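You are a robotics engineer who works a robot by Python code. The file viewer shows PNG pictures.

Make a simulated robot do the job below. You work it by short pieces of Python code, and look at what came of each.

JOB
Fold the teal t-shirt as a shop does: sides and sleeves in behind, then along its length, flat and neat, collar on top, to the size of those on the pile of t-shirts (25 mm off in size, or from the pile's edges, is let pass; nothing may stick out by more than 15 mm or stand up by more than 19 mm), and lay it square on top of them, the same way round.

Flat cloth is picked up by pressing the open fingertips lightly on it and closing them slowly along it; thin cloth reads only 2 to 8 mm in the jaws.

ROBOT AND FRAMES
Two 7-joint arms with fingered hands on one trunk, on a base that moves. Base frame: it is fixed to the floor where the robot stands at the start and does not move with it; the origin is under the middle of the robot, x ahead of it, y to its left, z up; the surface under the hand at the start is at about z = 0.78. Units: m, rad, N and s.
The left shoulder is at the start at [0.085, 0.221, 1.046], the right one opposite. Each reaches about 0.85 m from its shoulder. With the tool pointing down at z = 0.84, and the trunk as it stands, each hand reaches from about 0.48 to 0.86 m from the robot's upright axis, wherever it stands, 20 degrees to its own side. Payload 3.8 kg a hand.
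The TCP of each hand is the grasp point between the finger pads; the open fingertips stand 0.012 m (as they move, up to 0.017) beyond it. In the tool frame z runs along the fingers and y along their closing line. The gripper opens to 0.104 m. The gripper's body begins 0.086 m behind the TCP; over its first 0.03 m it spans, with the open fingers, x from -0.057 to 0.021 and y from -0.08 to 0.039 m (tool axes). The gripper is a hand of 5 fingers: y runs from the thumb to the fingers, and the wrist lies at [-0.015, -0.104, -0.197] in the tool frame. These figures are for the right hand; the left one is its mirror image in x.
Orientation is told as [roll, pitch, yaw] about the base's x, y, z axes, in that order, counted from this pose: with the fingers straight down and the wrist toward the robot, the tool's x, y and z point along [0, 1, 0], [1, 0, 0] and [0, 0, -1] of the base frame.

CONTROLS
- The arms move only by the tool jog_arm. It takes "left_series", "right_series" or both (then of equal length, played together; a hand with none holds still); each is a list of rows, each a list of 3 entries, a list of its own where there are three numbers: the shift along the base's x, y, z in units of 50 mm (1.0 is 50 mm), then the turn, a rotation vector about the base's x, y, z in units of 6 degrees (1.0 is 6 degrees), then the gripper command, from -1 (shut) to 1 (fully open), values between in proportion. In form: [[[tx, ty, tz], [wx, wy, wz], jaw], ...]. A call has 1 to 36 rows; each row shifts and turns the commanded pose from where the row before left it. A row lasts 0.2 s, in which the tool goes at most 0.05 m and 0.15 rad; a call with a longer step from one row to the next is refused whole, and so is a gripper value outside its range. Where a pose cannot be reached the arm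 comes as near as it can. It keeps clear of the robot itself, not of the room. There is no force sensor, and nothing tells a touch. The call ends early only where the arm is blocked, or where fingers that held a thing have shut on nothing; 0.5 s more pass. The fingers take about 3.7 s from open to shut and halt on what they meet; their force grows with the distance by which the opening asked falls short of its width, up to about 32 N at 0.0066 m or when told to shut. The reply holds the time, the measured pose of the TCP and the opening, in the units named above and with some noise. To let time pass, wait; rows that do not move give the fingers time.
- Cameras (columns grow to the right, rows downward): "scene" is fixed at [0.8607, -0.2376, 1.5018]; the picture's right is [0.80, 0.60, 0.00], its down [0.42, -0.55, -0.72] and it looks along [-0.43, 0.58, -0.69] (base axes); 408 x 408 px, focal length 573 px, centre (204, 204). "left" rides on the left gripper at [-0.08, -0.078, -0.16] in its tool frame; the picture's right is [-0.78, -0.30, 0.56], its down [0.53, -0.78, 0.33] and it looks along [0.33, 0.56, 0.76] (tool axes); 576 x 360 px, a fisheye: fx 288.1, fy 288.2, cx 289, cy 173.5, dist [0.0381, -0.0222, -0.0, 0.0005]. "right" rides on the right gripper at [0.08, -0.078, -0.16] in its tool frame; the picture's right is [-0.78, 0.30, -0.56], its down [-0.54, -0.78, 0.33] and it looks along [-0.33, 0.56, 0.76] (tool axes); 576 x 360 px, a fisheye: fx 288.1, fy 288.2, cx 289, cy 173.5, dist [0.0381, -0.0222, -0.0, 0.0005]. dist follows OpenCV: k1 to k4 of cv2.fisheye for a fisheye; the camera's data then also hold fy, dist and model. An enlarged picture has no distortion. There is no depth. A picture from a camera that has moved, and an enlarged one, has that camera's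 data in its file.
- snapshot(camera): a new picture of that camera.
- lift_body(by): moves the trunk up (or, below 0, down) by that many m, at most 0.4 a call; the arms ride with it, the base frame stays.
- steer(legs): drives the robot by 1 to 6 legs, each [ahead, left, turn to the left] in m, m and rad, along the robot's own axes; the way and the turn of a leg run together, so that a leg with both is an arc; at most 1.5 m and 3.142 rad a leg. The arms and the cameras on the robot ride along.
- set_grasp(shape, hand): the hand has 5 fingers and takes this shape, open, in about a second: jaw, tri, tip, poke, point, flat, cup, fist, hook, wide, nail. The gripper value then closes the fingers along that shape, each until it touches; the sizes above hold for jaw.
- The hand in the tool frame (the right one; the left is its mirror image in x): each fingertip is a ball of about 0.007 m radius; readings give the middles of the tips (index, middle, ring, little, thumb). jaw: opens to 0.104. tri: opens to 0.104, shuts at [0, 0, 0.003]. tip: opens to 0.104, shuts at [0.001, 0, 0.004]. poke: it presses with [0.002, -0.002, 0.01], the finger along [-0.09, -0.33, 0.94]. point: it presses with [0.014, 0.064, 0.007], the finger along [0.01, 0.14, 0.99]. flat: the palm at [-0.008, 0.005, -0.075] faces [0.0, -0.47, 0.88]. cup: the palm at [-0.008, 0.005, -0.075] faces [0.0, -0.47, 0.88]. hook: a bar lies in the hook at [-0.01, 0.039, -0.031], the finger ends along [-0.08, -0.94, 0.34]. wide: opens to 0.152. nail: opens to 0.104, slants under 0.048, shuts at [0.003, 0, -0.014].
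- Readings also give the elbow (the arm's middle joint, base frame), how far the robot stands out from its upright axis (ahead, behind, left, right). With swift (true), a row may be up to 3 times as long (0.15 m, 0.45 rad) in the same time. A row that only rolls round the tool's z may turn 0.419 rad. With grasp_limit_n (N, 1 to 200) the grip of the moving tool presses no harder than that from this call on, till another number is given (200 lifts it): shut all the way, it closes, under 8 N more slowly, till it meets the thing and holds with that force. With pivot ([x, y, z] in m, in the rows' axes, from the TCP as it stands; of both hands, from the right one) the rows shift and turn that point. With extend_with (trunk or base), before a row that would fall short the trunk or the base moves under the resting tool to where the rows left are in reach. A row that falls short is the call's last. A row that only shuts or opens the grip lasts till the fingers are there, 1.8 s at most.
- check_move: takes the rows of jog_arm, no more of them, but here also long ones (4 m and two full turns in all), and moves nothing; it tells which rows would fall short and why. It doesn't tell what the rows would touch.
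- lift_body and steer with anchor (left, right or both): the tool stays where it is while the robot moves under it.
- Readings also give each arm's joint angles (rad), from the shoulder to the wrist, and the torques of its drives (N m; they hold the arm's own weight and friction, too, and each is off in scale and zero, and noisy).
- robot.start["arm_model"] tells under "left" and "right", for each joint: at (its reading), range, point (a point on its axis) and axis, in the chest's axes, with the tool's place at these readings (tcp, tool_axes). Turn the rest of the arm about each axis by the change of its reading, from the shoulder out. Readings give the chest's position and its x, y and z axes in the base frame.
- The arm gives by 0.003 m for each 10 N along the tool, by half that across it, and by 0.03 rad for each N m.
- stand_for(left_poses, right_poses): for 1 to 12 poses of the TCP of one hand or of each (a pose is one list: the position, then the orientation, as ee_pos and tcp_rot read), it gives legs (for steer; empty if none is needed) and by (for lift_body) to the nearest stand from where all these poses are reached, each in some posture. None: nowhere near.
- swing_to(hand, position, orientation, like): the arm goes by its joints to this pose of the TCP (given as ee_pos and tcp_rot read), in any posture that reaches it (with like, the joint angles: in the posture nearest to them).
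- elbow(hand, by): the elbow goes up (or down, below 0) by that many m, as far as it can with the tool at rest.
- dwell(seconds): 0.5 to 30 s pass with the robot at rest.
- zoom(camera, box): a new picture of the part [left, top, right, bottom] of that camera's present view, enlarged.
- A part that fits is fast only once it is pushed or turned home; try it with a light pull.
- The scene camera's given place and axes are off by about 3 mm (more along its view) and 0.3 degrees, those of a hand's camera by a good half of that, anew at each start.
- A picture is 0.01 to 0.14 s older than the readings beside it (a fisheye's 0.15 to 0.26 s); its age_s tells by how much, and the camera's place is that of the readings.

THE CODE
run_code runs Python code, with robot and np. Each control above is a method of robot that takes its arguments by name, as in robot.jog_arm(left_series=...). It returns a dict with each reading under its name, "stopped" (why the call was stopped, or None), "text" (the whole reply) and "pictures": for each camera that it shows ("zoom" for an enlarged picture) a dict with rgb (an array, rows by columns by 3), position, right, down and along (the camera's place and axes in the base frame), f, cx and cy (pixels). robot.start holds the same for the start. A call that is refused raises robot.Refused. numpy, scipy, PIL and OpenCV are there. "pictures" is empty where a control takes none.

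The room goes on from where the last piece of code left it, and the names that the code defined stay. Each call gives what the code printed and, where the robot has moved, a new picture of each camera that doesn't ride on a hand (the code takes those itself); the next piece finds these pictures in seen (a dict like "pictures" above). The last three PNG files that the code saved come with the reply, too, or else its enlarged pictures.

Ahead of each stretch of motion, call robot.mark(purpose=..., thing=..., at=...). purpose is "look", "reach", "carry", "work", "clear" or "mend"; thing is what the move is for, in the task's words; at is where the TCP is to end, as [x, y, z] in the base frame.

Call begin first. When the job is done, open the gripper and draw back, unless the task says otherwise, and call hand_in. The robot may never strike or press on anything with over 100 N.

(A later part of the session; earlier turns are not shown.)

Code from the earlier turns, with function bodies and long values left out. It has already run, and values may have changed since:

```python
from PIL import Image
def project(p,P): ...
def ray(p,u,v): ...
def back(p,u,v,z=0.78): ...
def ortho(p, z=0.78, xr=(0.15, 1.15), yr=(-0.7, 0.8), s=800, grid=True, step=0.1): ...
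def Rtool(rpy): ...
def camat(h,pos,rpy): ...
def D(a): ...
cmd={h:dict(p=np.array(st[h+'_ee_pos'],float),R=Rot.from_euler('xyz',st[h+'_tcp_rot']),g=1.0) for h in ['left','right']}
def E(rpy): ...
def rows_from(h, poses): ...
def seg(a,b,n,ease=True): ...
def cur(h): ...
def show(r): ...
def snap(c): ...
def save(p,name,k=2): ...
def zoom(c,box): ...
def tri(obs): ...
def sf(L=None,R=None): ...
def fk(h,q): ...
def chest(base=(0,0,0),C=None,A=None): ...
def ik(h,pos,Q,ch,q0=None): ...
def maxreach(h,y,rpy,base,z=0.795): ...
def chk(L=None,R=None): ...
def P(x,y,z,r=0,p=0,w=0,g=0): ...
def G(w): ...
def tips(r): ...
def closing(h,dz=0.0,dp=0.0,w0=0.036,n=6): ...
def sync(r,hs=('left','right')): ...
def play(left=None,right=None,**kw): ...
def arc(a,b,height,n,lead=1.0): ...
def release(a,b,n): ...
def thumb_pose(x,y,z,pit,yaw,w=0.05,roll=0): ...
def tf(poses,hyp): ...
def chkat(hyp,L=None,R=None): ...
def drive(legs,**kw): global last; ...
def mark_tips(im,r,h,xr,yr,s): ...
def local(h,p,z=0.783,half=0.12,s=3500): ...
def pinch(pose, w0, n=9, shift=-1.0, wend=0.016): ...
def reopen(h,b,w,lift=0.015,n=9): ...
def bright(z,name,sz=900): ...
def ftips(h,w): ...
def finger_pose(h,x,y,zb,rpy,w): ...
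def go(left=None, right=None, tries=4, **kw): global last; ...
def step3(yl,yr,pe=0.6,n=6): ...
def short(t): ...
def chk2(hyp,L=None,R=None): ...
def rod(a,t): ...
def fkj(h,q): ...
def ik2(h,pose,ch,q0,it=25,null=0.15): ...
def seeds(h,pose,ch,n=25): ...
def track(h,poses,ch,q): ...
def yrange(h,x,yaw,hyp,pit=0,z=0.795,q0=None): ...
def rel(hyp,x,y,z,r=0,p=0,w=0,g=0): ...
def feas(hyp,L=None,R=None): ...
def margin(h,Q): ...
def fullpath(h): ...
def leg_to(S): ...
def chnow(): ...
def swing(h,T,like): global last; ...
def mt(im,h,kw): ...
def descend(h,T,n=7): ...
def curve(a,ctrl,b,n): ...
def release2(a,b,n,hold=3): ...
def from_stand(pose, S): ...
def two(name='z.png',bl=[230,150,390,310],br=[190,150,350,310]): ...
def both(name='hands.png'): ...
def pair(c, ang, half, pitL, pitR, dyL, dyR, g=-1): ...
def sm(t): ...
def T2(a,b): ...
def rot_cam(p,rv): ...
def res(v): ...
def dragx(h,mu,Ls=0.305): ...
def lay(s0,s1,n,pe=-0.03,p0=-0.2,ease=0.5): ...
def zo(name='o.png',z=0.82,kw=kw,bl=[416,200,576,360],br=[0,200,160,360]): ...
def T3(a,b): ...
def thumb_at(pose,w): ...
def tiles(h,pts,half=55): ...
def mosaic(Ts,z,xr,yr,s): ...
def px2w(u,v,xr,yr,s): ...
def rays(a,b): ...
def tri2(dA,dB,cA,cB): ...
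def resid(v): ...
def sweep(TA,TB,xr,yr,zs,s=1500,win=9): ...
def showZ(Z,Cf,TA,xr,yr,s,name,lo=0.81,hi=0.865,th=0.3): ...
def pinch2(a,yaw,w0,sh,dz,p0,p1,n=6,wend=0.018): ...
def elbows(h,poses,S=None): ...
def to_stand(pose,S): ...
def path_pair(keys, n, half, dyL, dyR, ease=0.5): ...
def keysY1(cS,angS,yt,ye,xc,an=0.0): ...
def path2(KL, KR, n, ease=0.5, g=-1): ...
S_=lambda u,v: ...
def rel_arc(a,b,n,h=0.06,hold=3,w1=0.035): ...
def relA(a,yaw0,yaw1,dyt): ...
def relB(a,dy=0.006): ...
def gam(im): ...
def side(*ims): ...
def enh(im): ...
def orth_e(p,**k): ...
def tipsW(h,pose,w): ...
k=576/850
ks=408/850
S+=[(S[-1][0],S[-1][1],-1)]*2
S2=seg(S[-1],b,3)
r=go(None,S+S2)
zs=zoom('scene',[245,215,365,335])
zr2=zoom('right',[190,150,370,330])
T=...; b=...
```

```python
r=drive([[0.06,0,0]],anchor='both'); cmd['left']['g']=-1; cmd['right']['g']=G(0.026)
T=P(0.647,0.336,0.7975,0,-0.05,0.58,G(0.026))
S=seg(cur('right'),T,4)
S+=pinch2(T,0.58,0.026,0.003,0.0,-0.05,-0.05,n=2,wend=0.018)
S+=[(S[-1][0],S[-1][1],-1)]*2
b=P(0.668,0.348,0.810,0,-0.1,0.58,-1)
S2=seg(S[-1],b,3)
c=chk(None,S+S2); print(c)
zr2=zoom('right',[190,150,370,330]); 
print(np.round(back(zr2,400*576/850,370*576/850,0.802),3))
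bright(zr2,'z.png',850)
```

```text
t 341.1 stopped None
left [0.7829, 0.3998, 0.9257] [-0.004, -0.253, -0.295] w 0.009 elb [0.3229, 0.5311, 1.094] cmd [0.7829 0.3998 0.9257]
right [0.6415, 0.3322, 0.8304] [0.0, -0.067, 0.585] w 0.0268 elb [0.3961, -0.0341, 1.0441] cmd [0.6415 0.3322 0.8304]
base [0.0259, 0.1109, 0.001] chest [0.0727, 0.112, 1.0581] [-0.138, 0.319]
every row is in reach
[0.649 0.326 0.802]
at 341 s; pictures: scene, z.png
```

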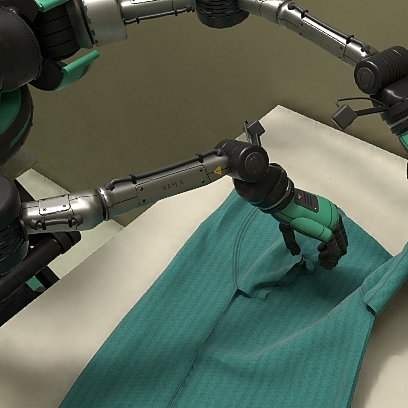

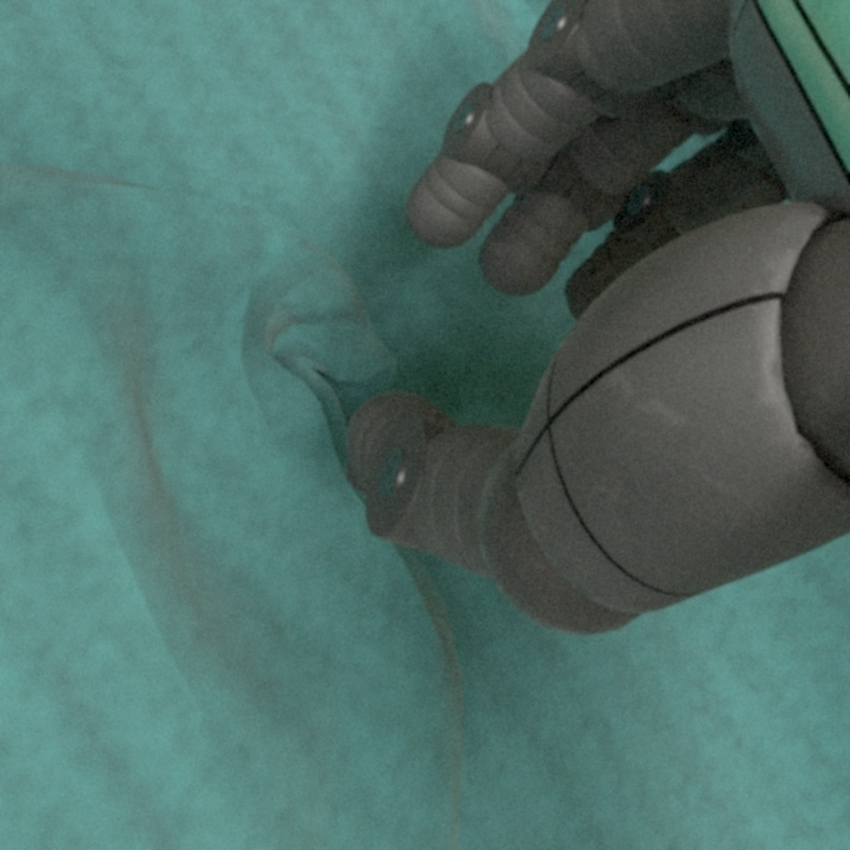

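```python
yw=0.75
T=P(0.651,0.337,0.7975,0,-0.05,yw,G(0.026))
S=curve(cur('right'),[0.651,0.337,0.825],T,5)
S+=pinch2(T,yw,0.026,0.0,0.0,-0.05,-0.05,n=2,wend=0.018)
S+=[(S[-1][0],S[-1][1],-1)]*2
b=P(0.668,0.348,0.810,0,-0.1,yw,-1)
S2=seg(S[-1],b,3)
c=chk(None,S+S2); print(c)
if 'every row' in c:
    r=go(None,S+S2)
zs=zoom('scene',[245,215,365,335]); zr2=zoom('right',[190,150,370,330])
side(gam(Image.fromarray(zs['rgb']).resize((850,850),Image.LANCZOS)),gam(Image.fromarray(zr2['rgb']).resize((850,850),Image.LANCZOS))).save('z.png')
```

```text
every row is in reach
t 345.5 stopped None
left [0.7834, 0.3998, 0.925] [-0.004, -0.253, -0.295] w 0.009 elb [0.3229, 0.5311, 1.094] cmd [0.7829 0.3998 0.9257]
right [0.6682, 0.3486, 0.8092] [0.0, -0.096, 0.75] w 0.0072 elb [0.385, -0.0049, 1.0192] cmd [0.668 0.348 0.81 ]
base [0.0258, 0.1109, 0.001] chest [0.0732, 0.1121, 1.058] [-0.138, 0.319]
at 346 s; pictures: scene, z.png
```

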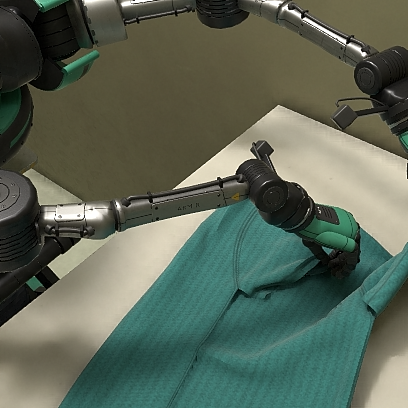

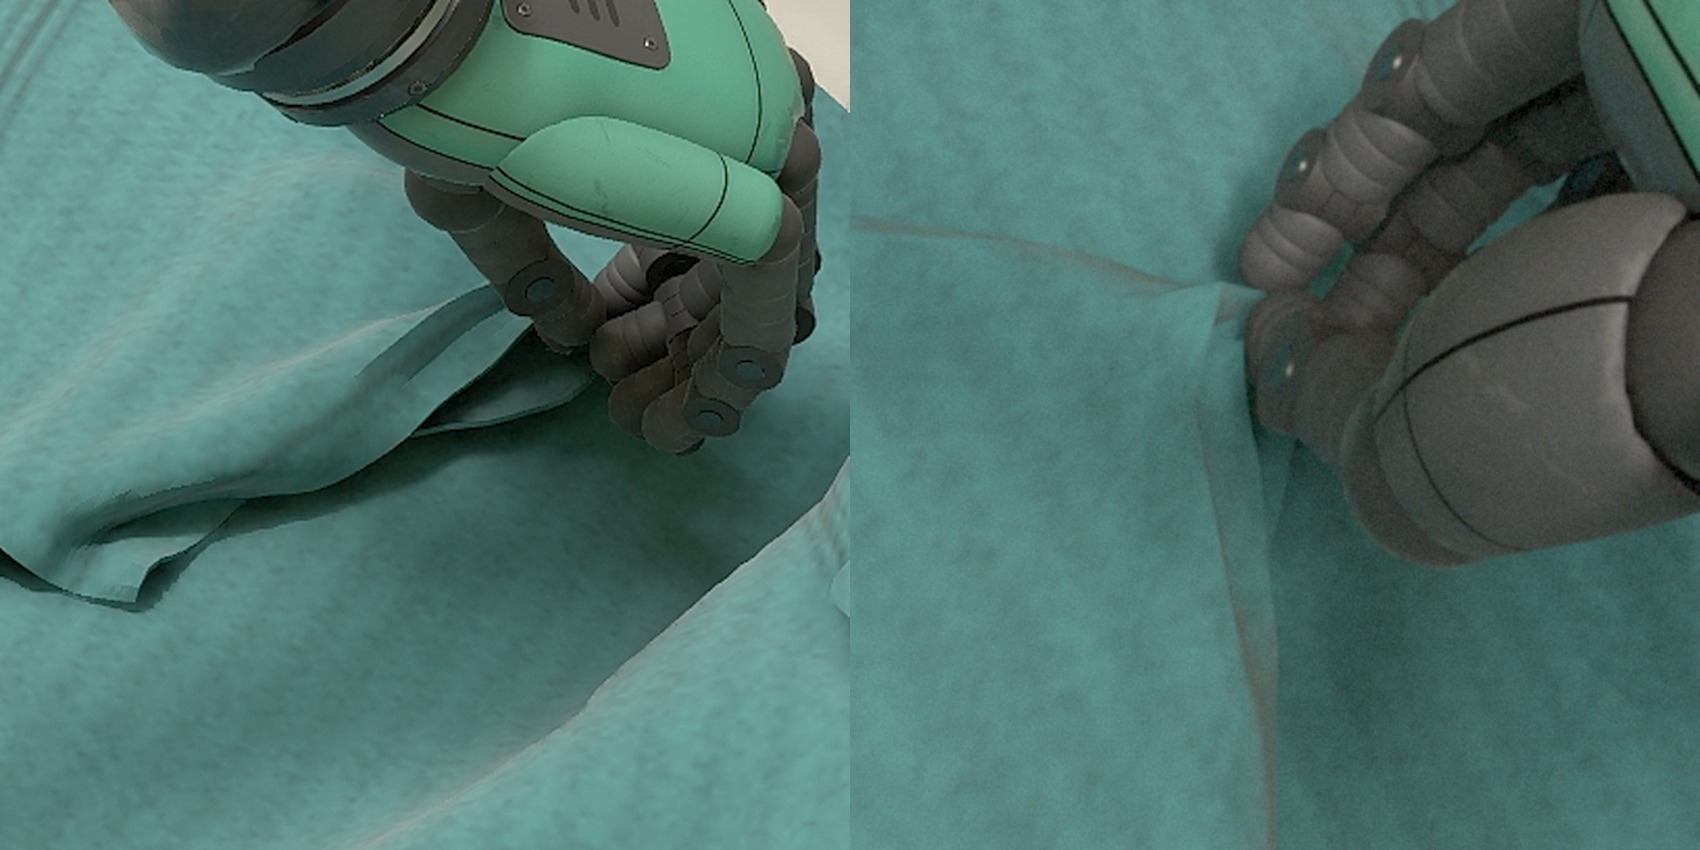

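```python
b=P(0.684,0.352,0.803,0,-0.15,0.7,-1)
r=go(None,curve(cur('right'),[0.682,0.352,0.812],b,4))
zs=zoom('scene',[225,205,365,345]); pr_=snap('right')
side(gam(Image.fromarray(zs['rgb']).resize((850,850),Image.LANCZOS)),gam(ortho(pr_,z=0.79,xr=(0.42,0.76),yr=(0.2,0.54),s=2500,step=0.05))).save('z.png')
```

```text
t 347.1 stopped None
left [0.7834, 0.3998, 0.925] [-0.004, -0.253, -0.295] w 0.009 elb [0.3229, 0.5311, 1.094] cmd [0.7829 0.3998 0.9257]
right [0.6843, 0.3522, 0.8022] [-0.004, -0.147, 0.7] w 0.0066 elb [0.3801, 0.0061, 1.014] cmd [0.684 0.352 0.803]
base [0.0258, 0.1109, 0.001] chest [0.0733, 0.1123, 1.0578] [-0.138, 0.319]
at 347 s; pictures: scene, z.png
```

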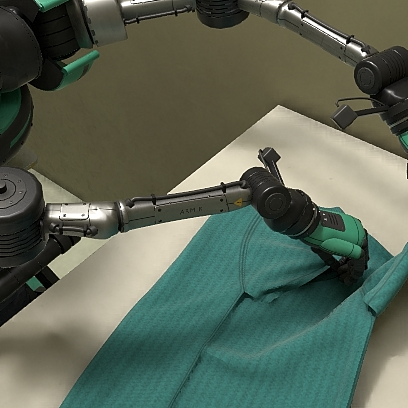

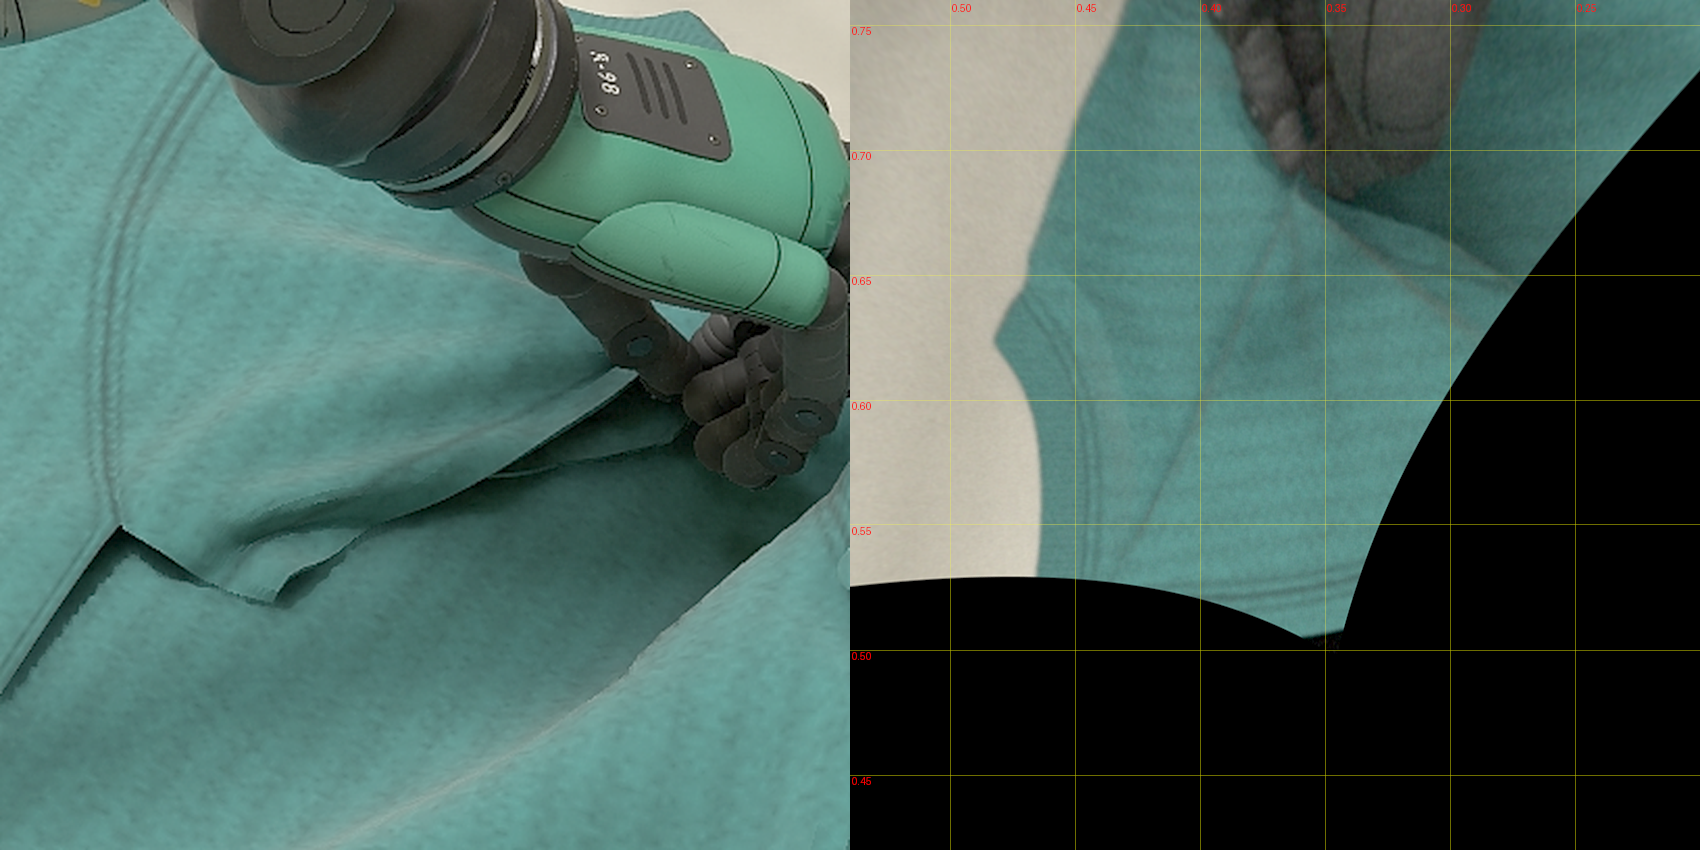

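```python
robot.mark(purpose='mend',thing='far hem corner of the teal t-shirt',at=[0.79,-0.115,0.85])
a=cur('right'); Q=a[1]
S=[(a[0]+[0,0,-0.002],Q,-1),(a[0]+[0.002,0.001,-0.003],Q,G(0.016)),(a[0]+[0.005,0.002,-0.003],Q,G(0.022)),(a[0]+[0.008,-0.003,-0.002],Q,G(0.026)),(a[0]+[0.009,-0.012,0.008],Q,G(0.026)),(a[0]+[0.004,-0.022,0.03],Q,G(0.028))]
Rb=P(0.775,-0.115,0.86,0,-0.2,0.1,G(0.04))
S+=curve(S[-1],[0.62,0.12,0.99],Rb,15)
c=chk(None,S); print(c)
if 'every row' in c: r=go(None,S)
ps=snap('scene'); save(ps,'s.png',3)
pl_,pr_=both('hands.png')
zr2=zoom('right',[150,150,350,350]); bright(zr2,'z.png',1000)
```

```text
every row is in reach
t 351.8 stopped None
left [0.7834, 0.3995, 0.9252] [-0.004, -0.253, -0.295] w 0.009 elb [0.3229, 0.5311, 1.094] cmd [0.7829 0.3998 0.9257]
right [0.7756, -0.1148, 0.8591] [0.002, -0.195, 0.101] w 0.0398 elb [0.3419, -0.291, 1.0499] cmd [ 0.775 -0.115  0.86 ]
base [0.0258, 0.1109, 0.001] chest [0.0732, 0.1119, 1.0581] [-0.138, 0.319]
at 352 s; pictures: scene, s.png, hands.png, z.png
```

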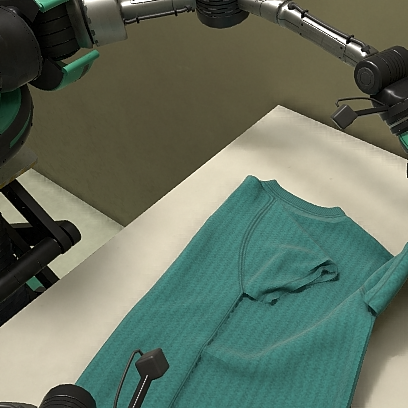

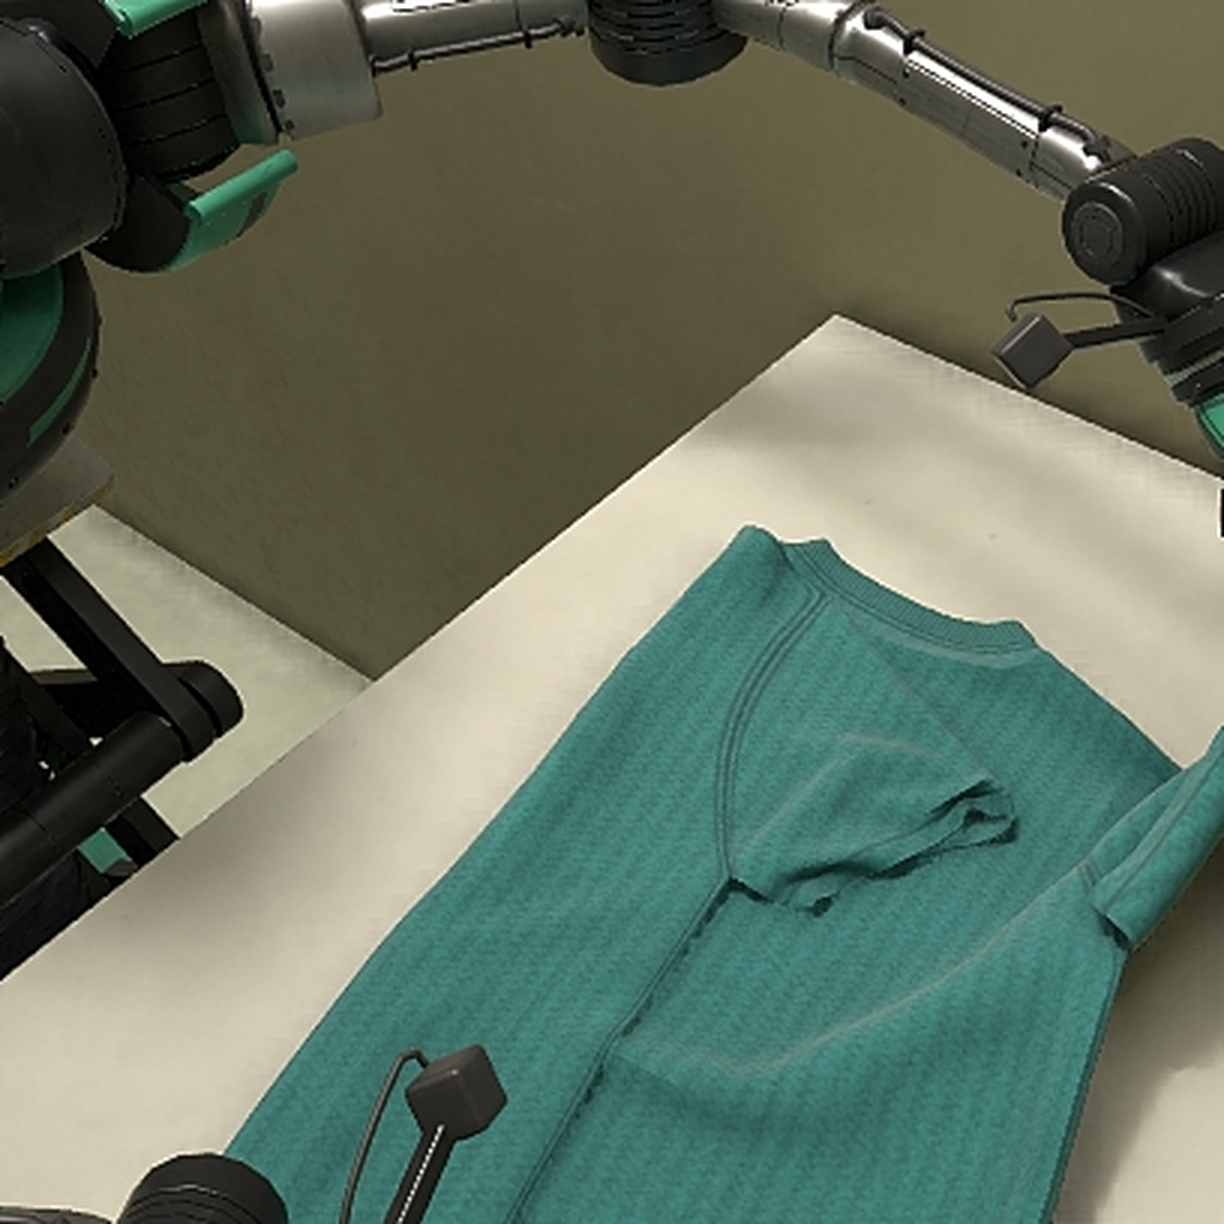

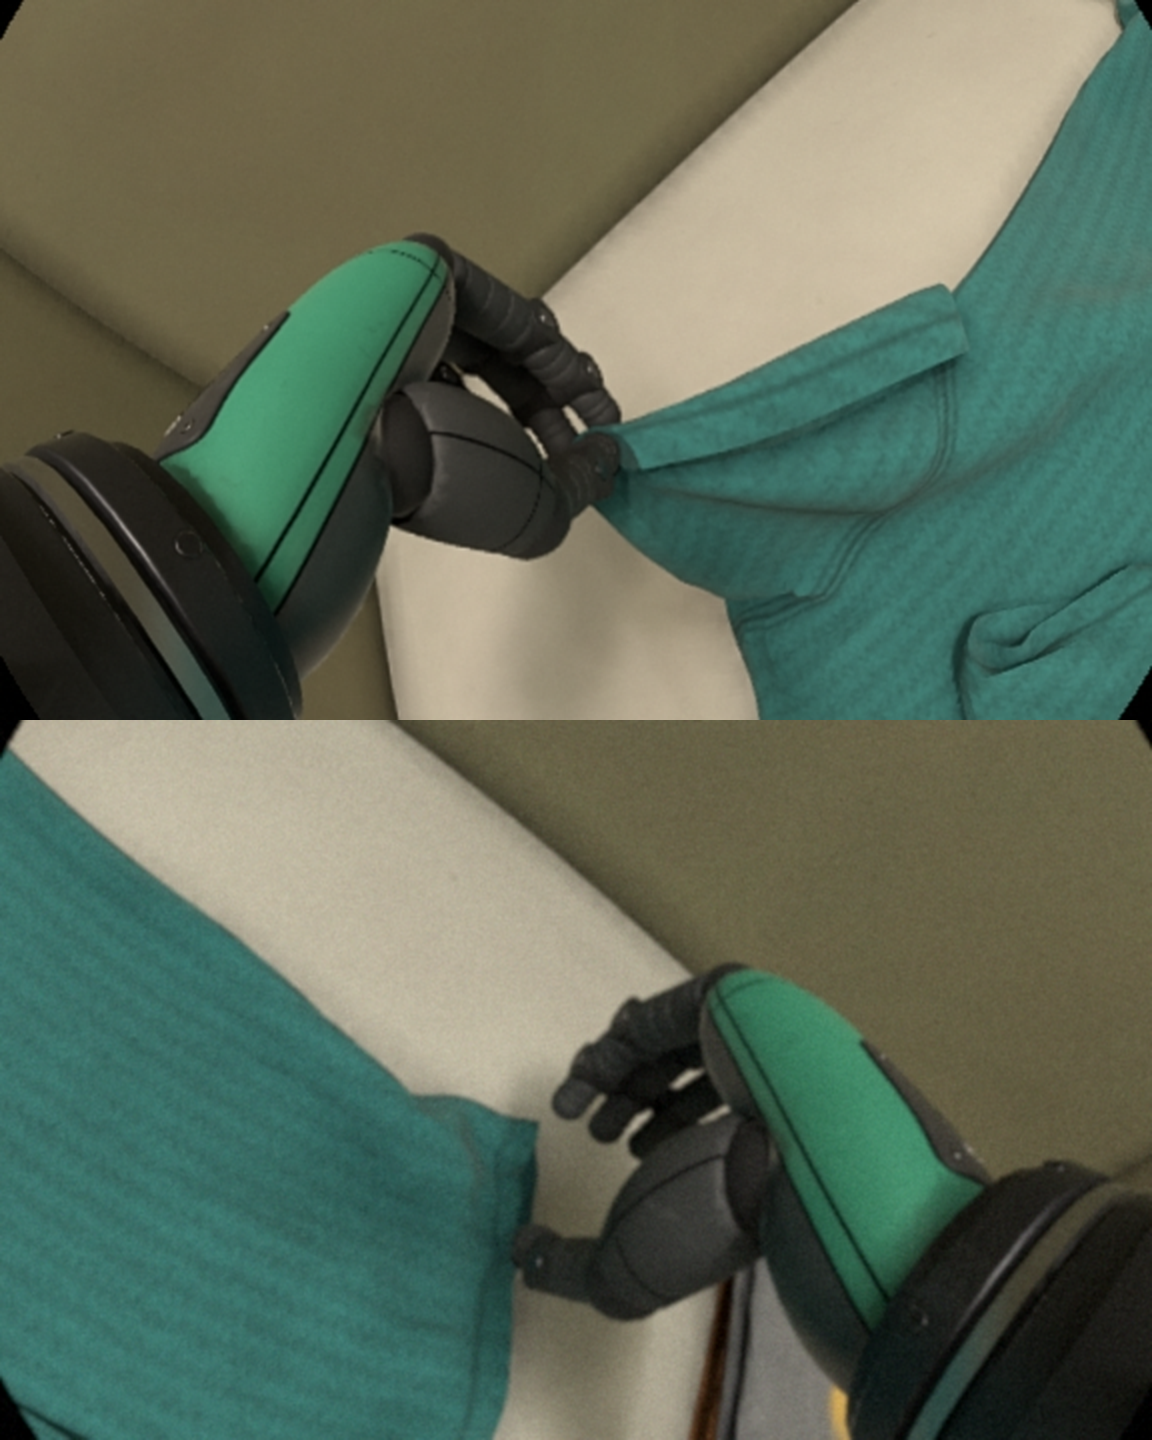

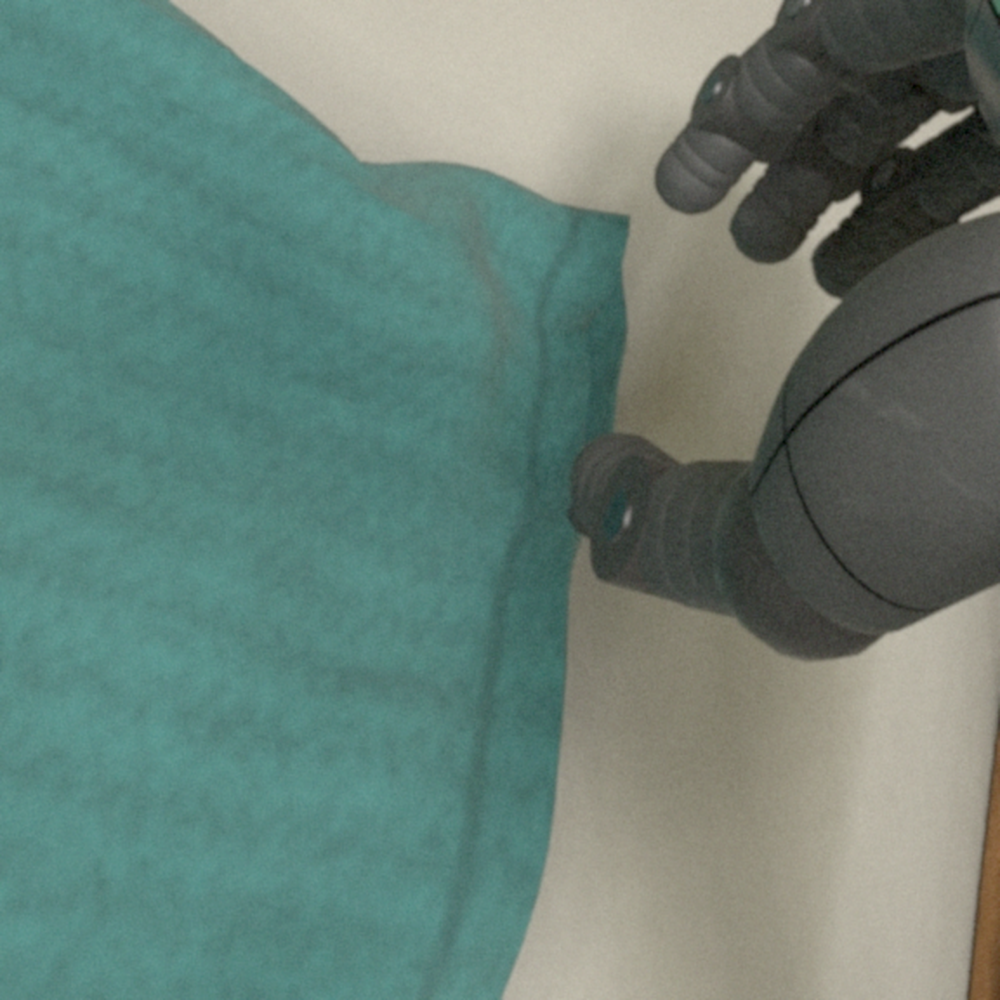

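```python
k=576/1000
for z in [0.783,0.795]:
    print(z,[np.round(back(zr2,u*k,v*k,z),3)[:2].tolist() for u,v in [(628,217),(460,165),(360,160),(170,5),(615,400),(545,880)]])
kw2=dict(z=0.787,xr=(0.38,0.92),yr=(-0.25,0.55),s=1100,step=0.05)
a=gam(ortho(ps,**kw2)); b=gam(ortho(pr_,**kw2)); side(a,b).save('o.png')
zs=zoom('scene',[225,205,365,345]); bright(zs,'z.png',900)
```

```text
0.783 [[0.855, -0.128], [0.837, -0.084], [0.821, -0.065], [0.825, -0.014], [0.808, -0.143], [0.717, -0.164]]
0.795 [[0.844, -0.124], [0.827, -0.082], [0.812, -0.064], [0.816, -0.015], [0.8, -0.138], [0.714, -0.158]]
at 352 s; pictures: o.png, z.png
```

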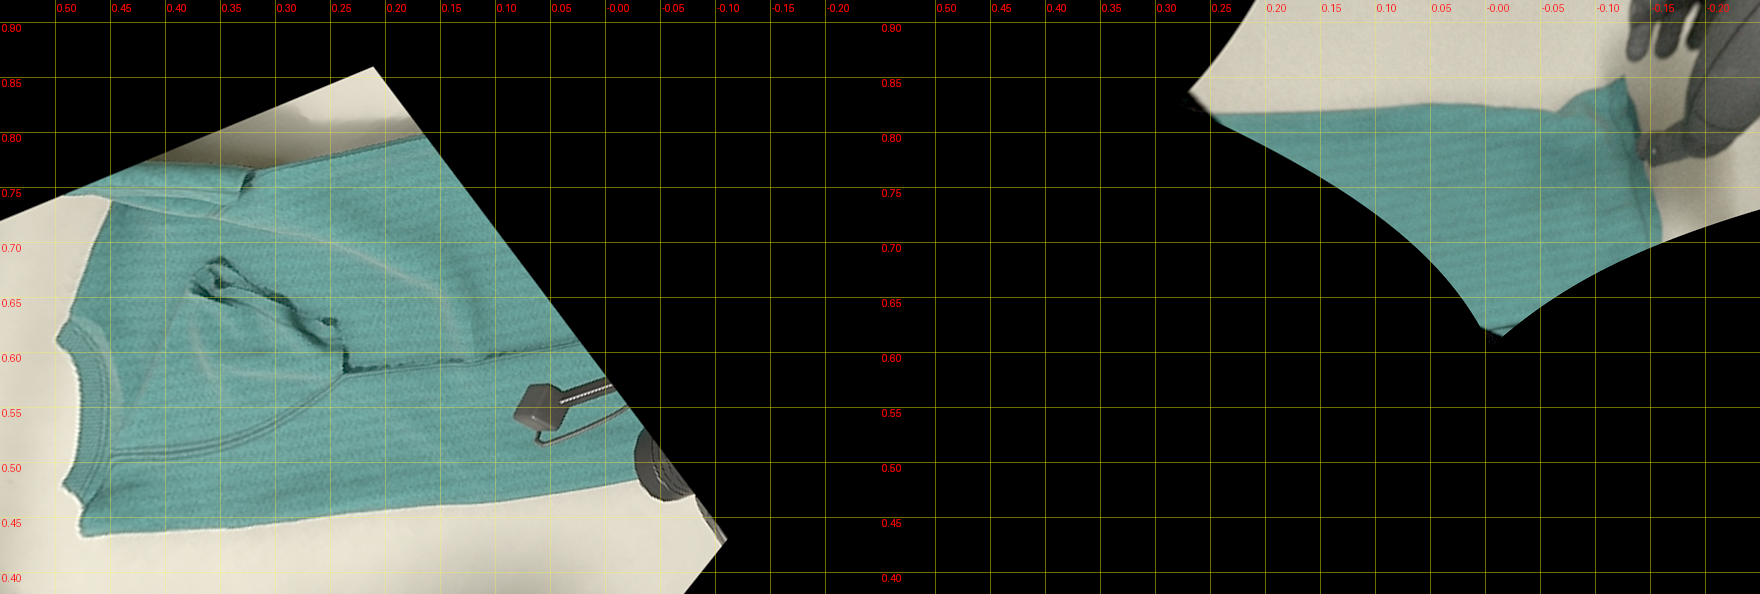

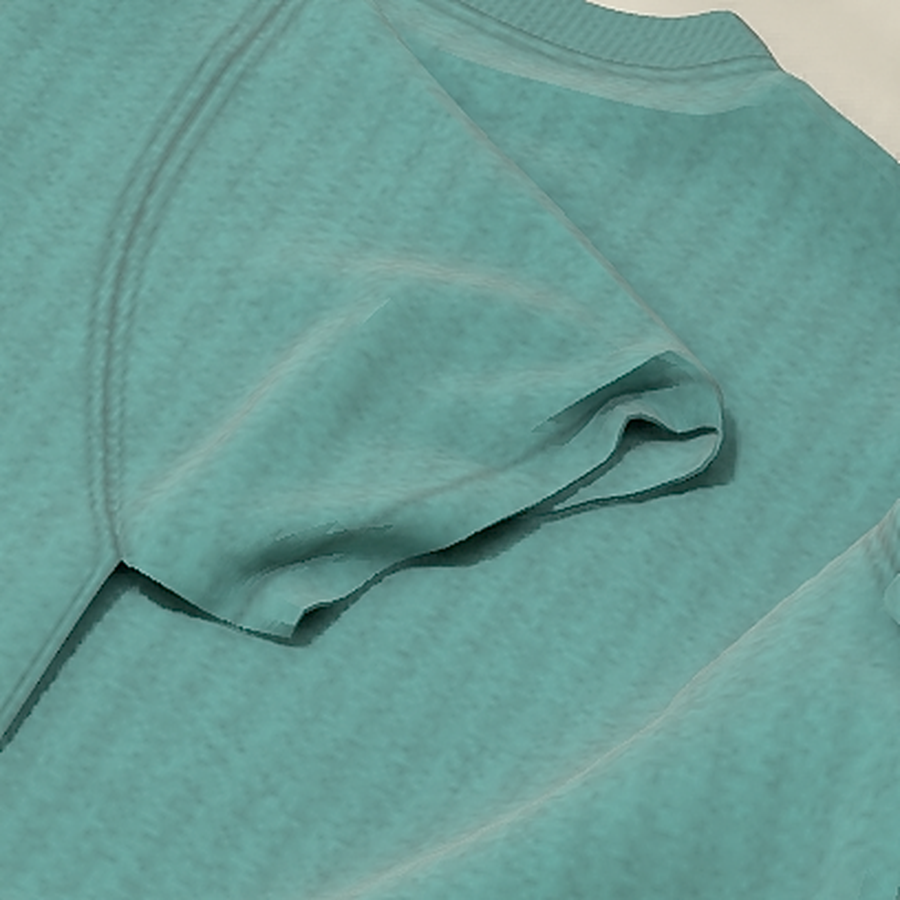

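```python
yw=0.35
for p0 in [0.0,-0.05,-0.1]:
    T=P(0.838,-0.106,0.7915,0,p0,yw,G(0.04))
    S=descend('right',T,7)+pinch2(T,yw,0.04,-0.016,-0.001,p0,p0-0.05,n=6)
    print(p0,chk(None,S)[:200], np.round(tipsW('right',T,0.04),3).tolist())
Le=P(0.475,0.345,0.81,0,0.2,-0.1,-1); Re=P(0.665,-0.13,0.81,0,0.1,0.1,-1)
print(chk(arc(cur('left'),Le,0.03,12),arc(cur('right'),Re,0.05,12)))
print(elbows('left',[P(0.6,0.36,0.93,0,0,-0.1),Le,P(0.475,0.345,0.81,0,0.2,0.3,-1)]))
```

```text
0.0 right hand would fall short: row 4 (row 4: the arm is stretched; short by 0.009 m and 0.035 rad; another posture of the arm reaches the last pose; with extend_with the robot looks for a place from whi [[0.861, -0.091, 0.788], [0.867, -0.107, 0.788], [0.873, -0.123, 0.792], [0.881, -0.136, 0.804], [0.813, -0.115, 0.788]]
-0.05 right hand would fall short: row 4 (row 4: the arm is stretched; short by 0.004 m and 0.017 rad; another posture of the arm reaches the last pose; with extend_with the robot looks for a place from whi [[0.861, -0.091, 0.789], [0.867, -0.107, 0.789], [0.873, -0.123, 0.793], [0.88, -0.136, 0.805], [0.813, -0.115, 0.787]]
-0.1 every row is in reach [[0.862, -0.091, 0.79], [0.867, -0.107, 0.79], [0.873, -0.123, 0.794], [0.88, -0.137, 0.806], [0.813, -0.115, 0.786]]
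every row is in reach
[([0.24, 0.59, 1.12], np.float64(0.0)), ([0.2, 0.61, 1.08], np.float64(0.0)), ([0.22, 0.6, 1.09], np.float64(0.0))]
at 352 s; pictures: scene
```

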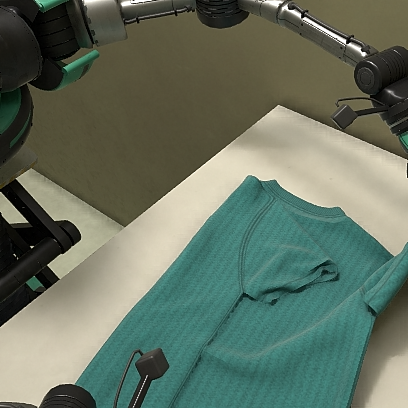

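```python
yw=0.25
T=P(0.837,-0.106,0.7925,0,-0.08,yw,G(0.04))
S=descend('right',T,7)+pinch2(T,yw,0.04,-0.016,-0.0015,-0.08,-0.04,n=6)
S+=[(S[-1][0]+[0,0,-0.0005],S[-1][1],-1)]*2
b=(S[-1][0]+[-0.005,-0.003,0.03],S[-1][1],-1)
S+=seg(S[-1],b,3)
c=chk(None,S); print(c)
if 'every row' in c: r=go(None,S)
two('z.png',bl=[230,130,490,360],br=[170,130,370,330])
```

```text
every row is in reach
t 356.2 stopped None
left [0.7834, 0.3998, 0.9248] [-0.004, -0.251, -0.295] w 0.009 elb [0.3229, 0.5311, 1.094] cmd [0.7829 0.3998 0.9257]
right [0.8174, -0.1129, 0.8206] [0.004, -0.042, 0.25] w 0.007 elb [0.387, -0.2088, 1.0309] cmd [ 0.8165 -0.113   0.8205]
base [0.0258, 0.1109, 0.001] chest [0.0731, 0.112, 1.0586] [-0.138, 0.319]
at 356 s; pictures: scene, z.png
```

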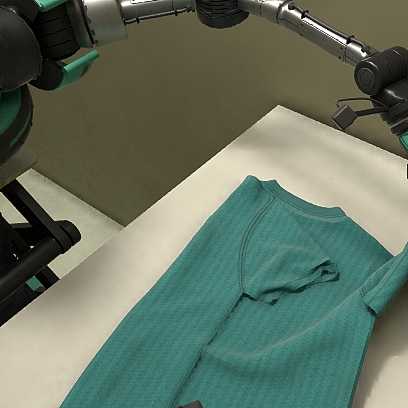

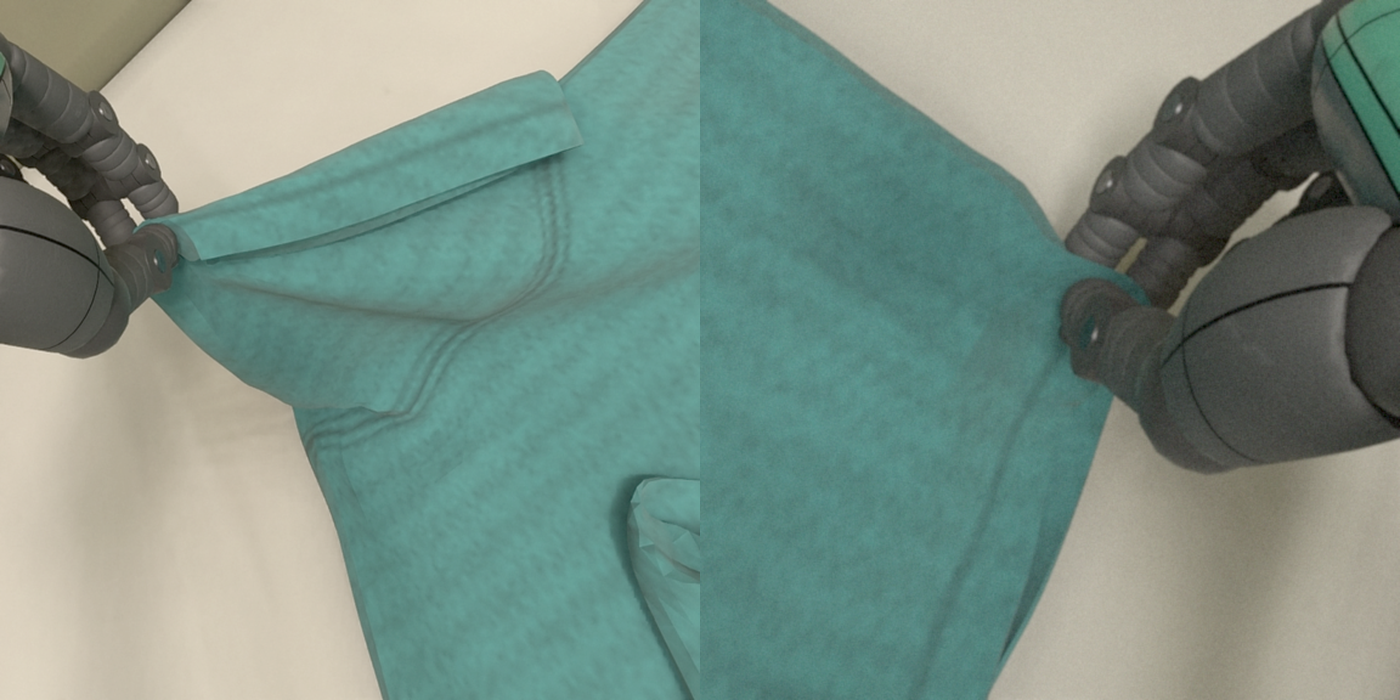

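```python
robot.mark(purpose='work',thing='far side and sleeve of the teal t-shirt',at=[0.51,0.34,0.81])
pL=cur('left')[0]; pR=cur('right')[0]
KL=[[*pL,-0.25,-0.295],[0.705,0.368,0.958,-0.1,-0.2],[0.61,0.352,0.935,0.05,-0.1],[0.53,0.345,0.872,0.2,-0.05]]
KR=[[*pR,-0.04,0.25],[0.785,-0.127,0.85,-0.02,0.2],[0.735,-0.138,0.857,0.05,0.15],[0.688,-0.144,0.838,0.1,0.1]]
L,Rr=path2(KL,KR,13)
print([round(float(np.linalg.norm(a[0]-b[0])),3) for a,b in zip(L,Rr)])
c=chk(L,Rr); print(c)
if 'every row' in c: r=go(L,Rr)
ps=snap('scene'); save(ps,'s.png',3)
pl_,pr_=both('hands.png')
kw2=dict(z=0.787,xr=(0.38,0.92),yr=(-0.25,0.55),s=1100,step=0.05)
a=gam(ortho(ps,**kw2)); b=gam(ortho(pr_,**kw2)); side(a,b).save('o.png')
```

```text
[0.522, 0.52, 0.517, 0.514, 0.512, 0.511, 0.511, 0.512, 0.512, 0.513, 0.514, 0.514, 0.515]
every row is in reach
t 359.4 stopped None
left [0.5301, 0.3448, 0.8714] [0.004, 0.197, -0.045] w 0.0088 elb [0.233, 0.5931, 1.1081] cmd [0.53  0.345 0.872]
right [0.6882, -0.1438, 0.8378] [0.0, 0.103, 0.097] w 0.0068 elb [0.3149, -0.3209, 1.0569] cmd [ 0.688 -0.144  0.838]
base [0.0258, 0.1109, 0.001] chest [0.073, 0.1119, 1.0584] [-0.138, 0.319]
at 360 s; pictures: scene, s.png, hands.png, o.png
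```

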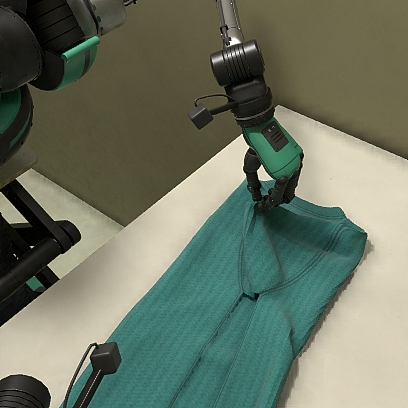

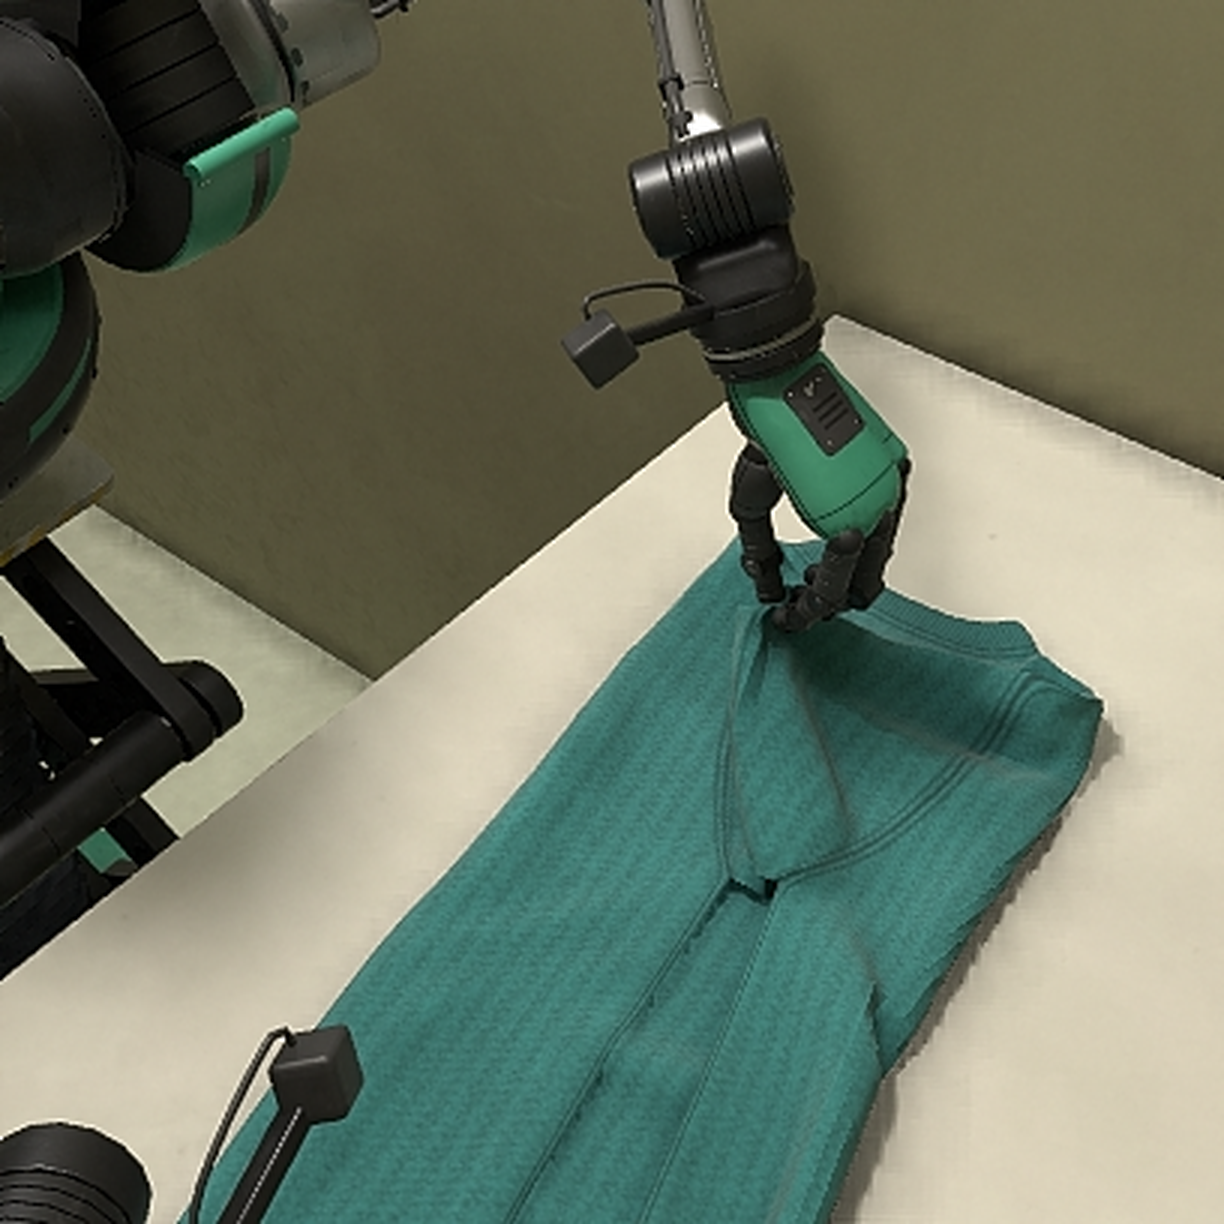

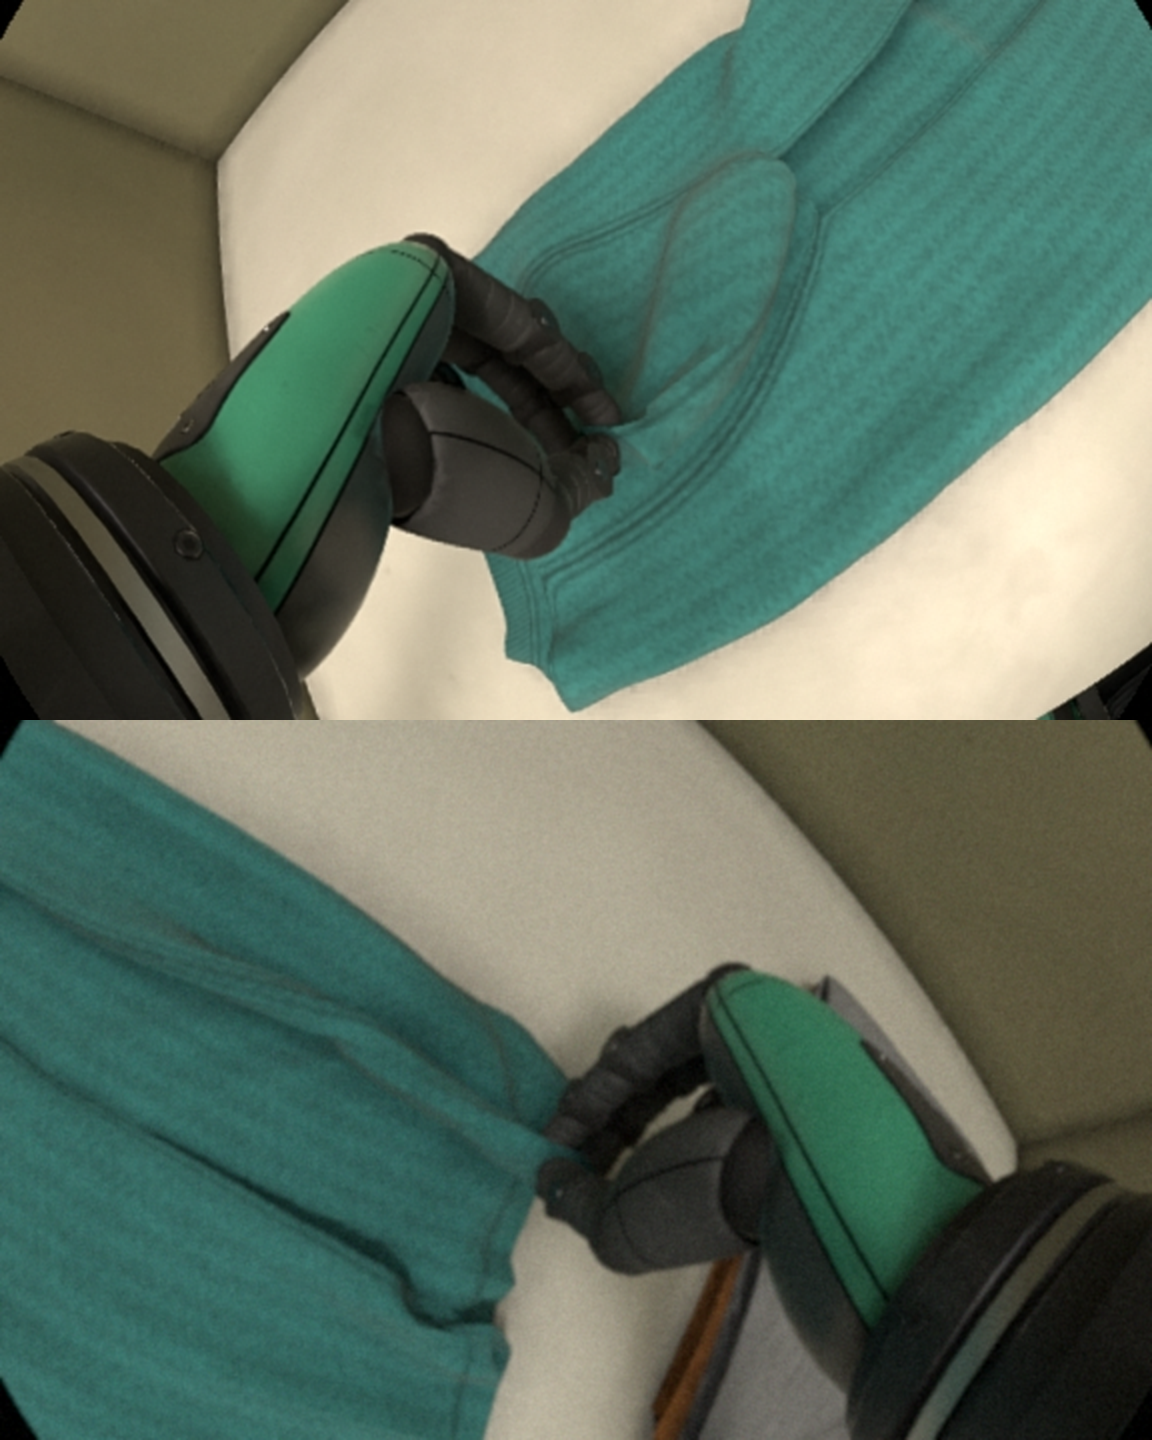

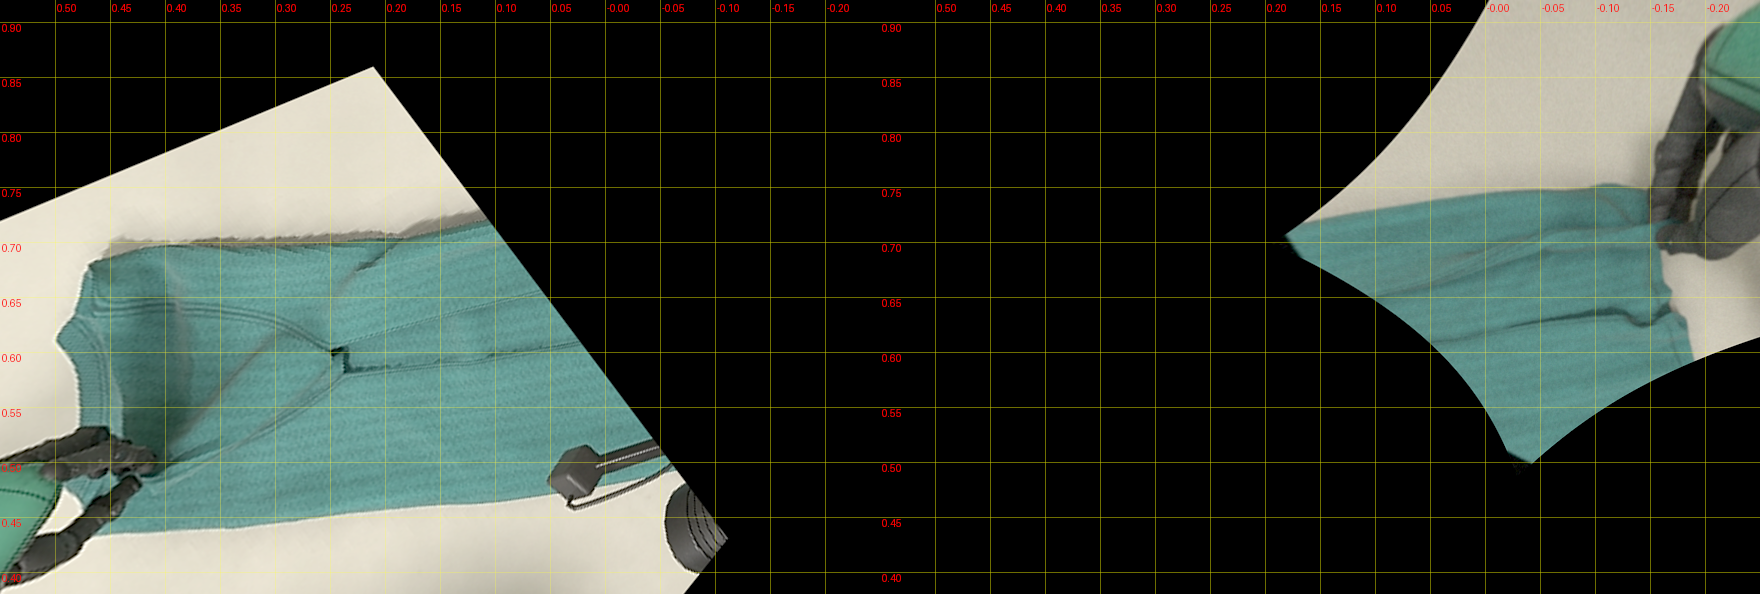

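```python
zs=zoom('scene',[205,185,335,315]); zl=zoom('left',[260,60,450,250])
side(gam(Image.fromarray(zs['rgb']).resize((850,850),Image.LANCZOS)),gam(Image.fromarray(zl['rgb']).resize((850,850),Image.LANCZOS))).save('z.png')
```

```text
at 360 s; pictures: z.png
```

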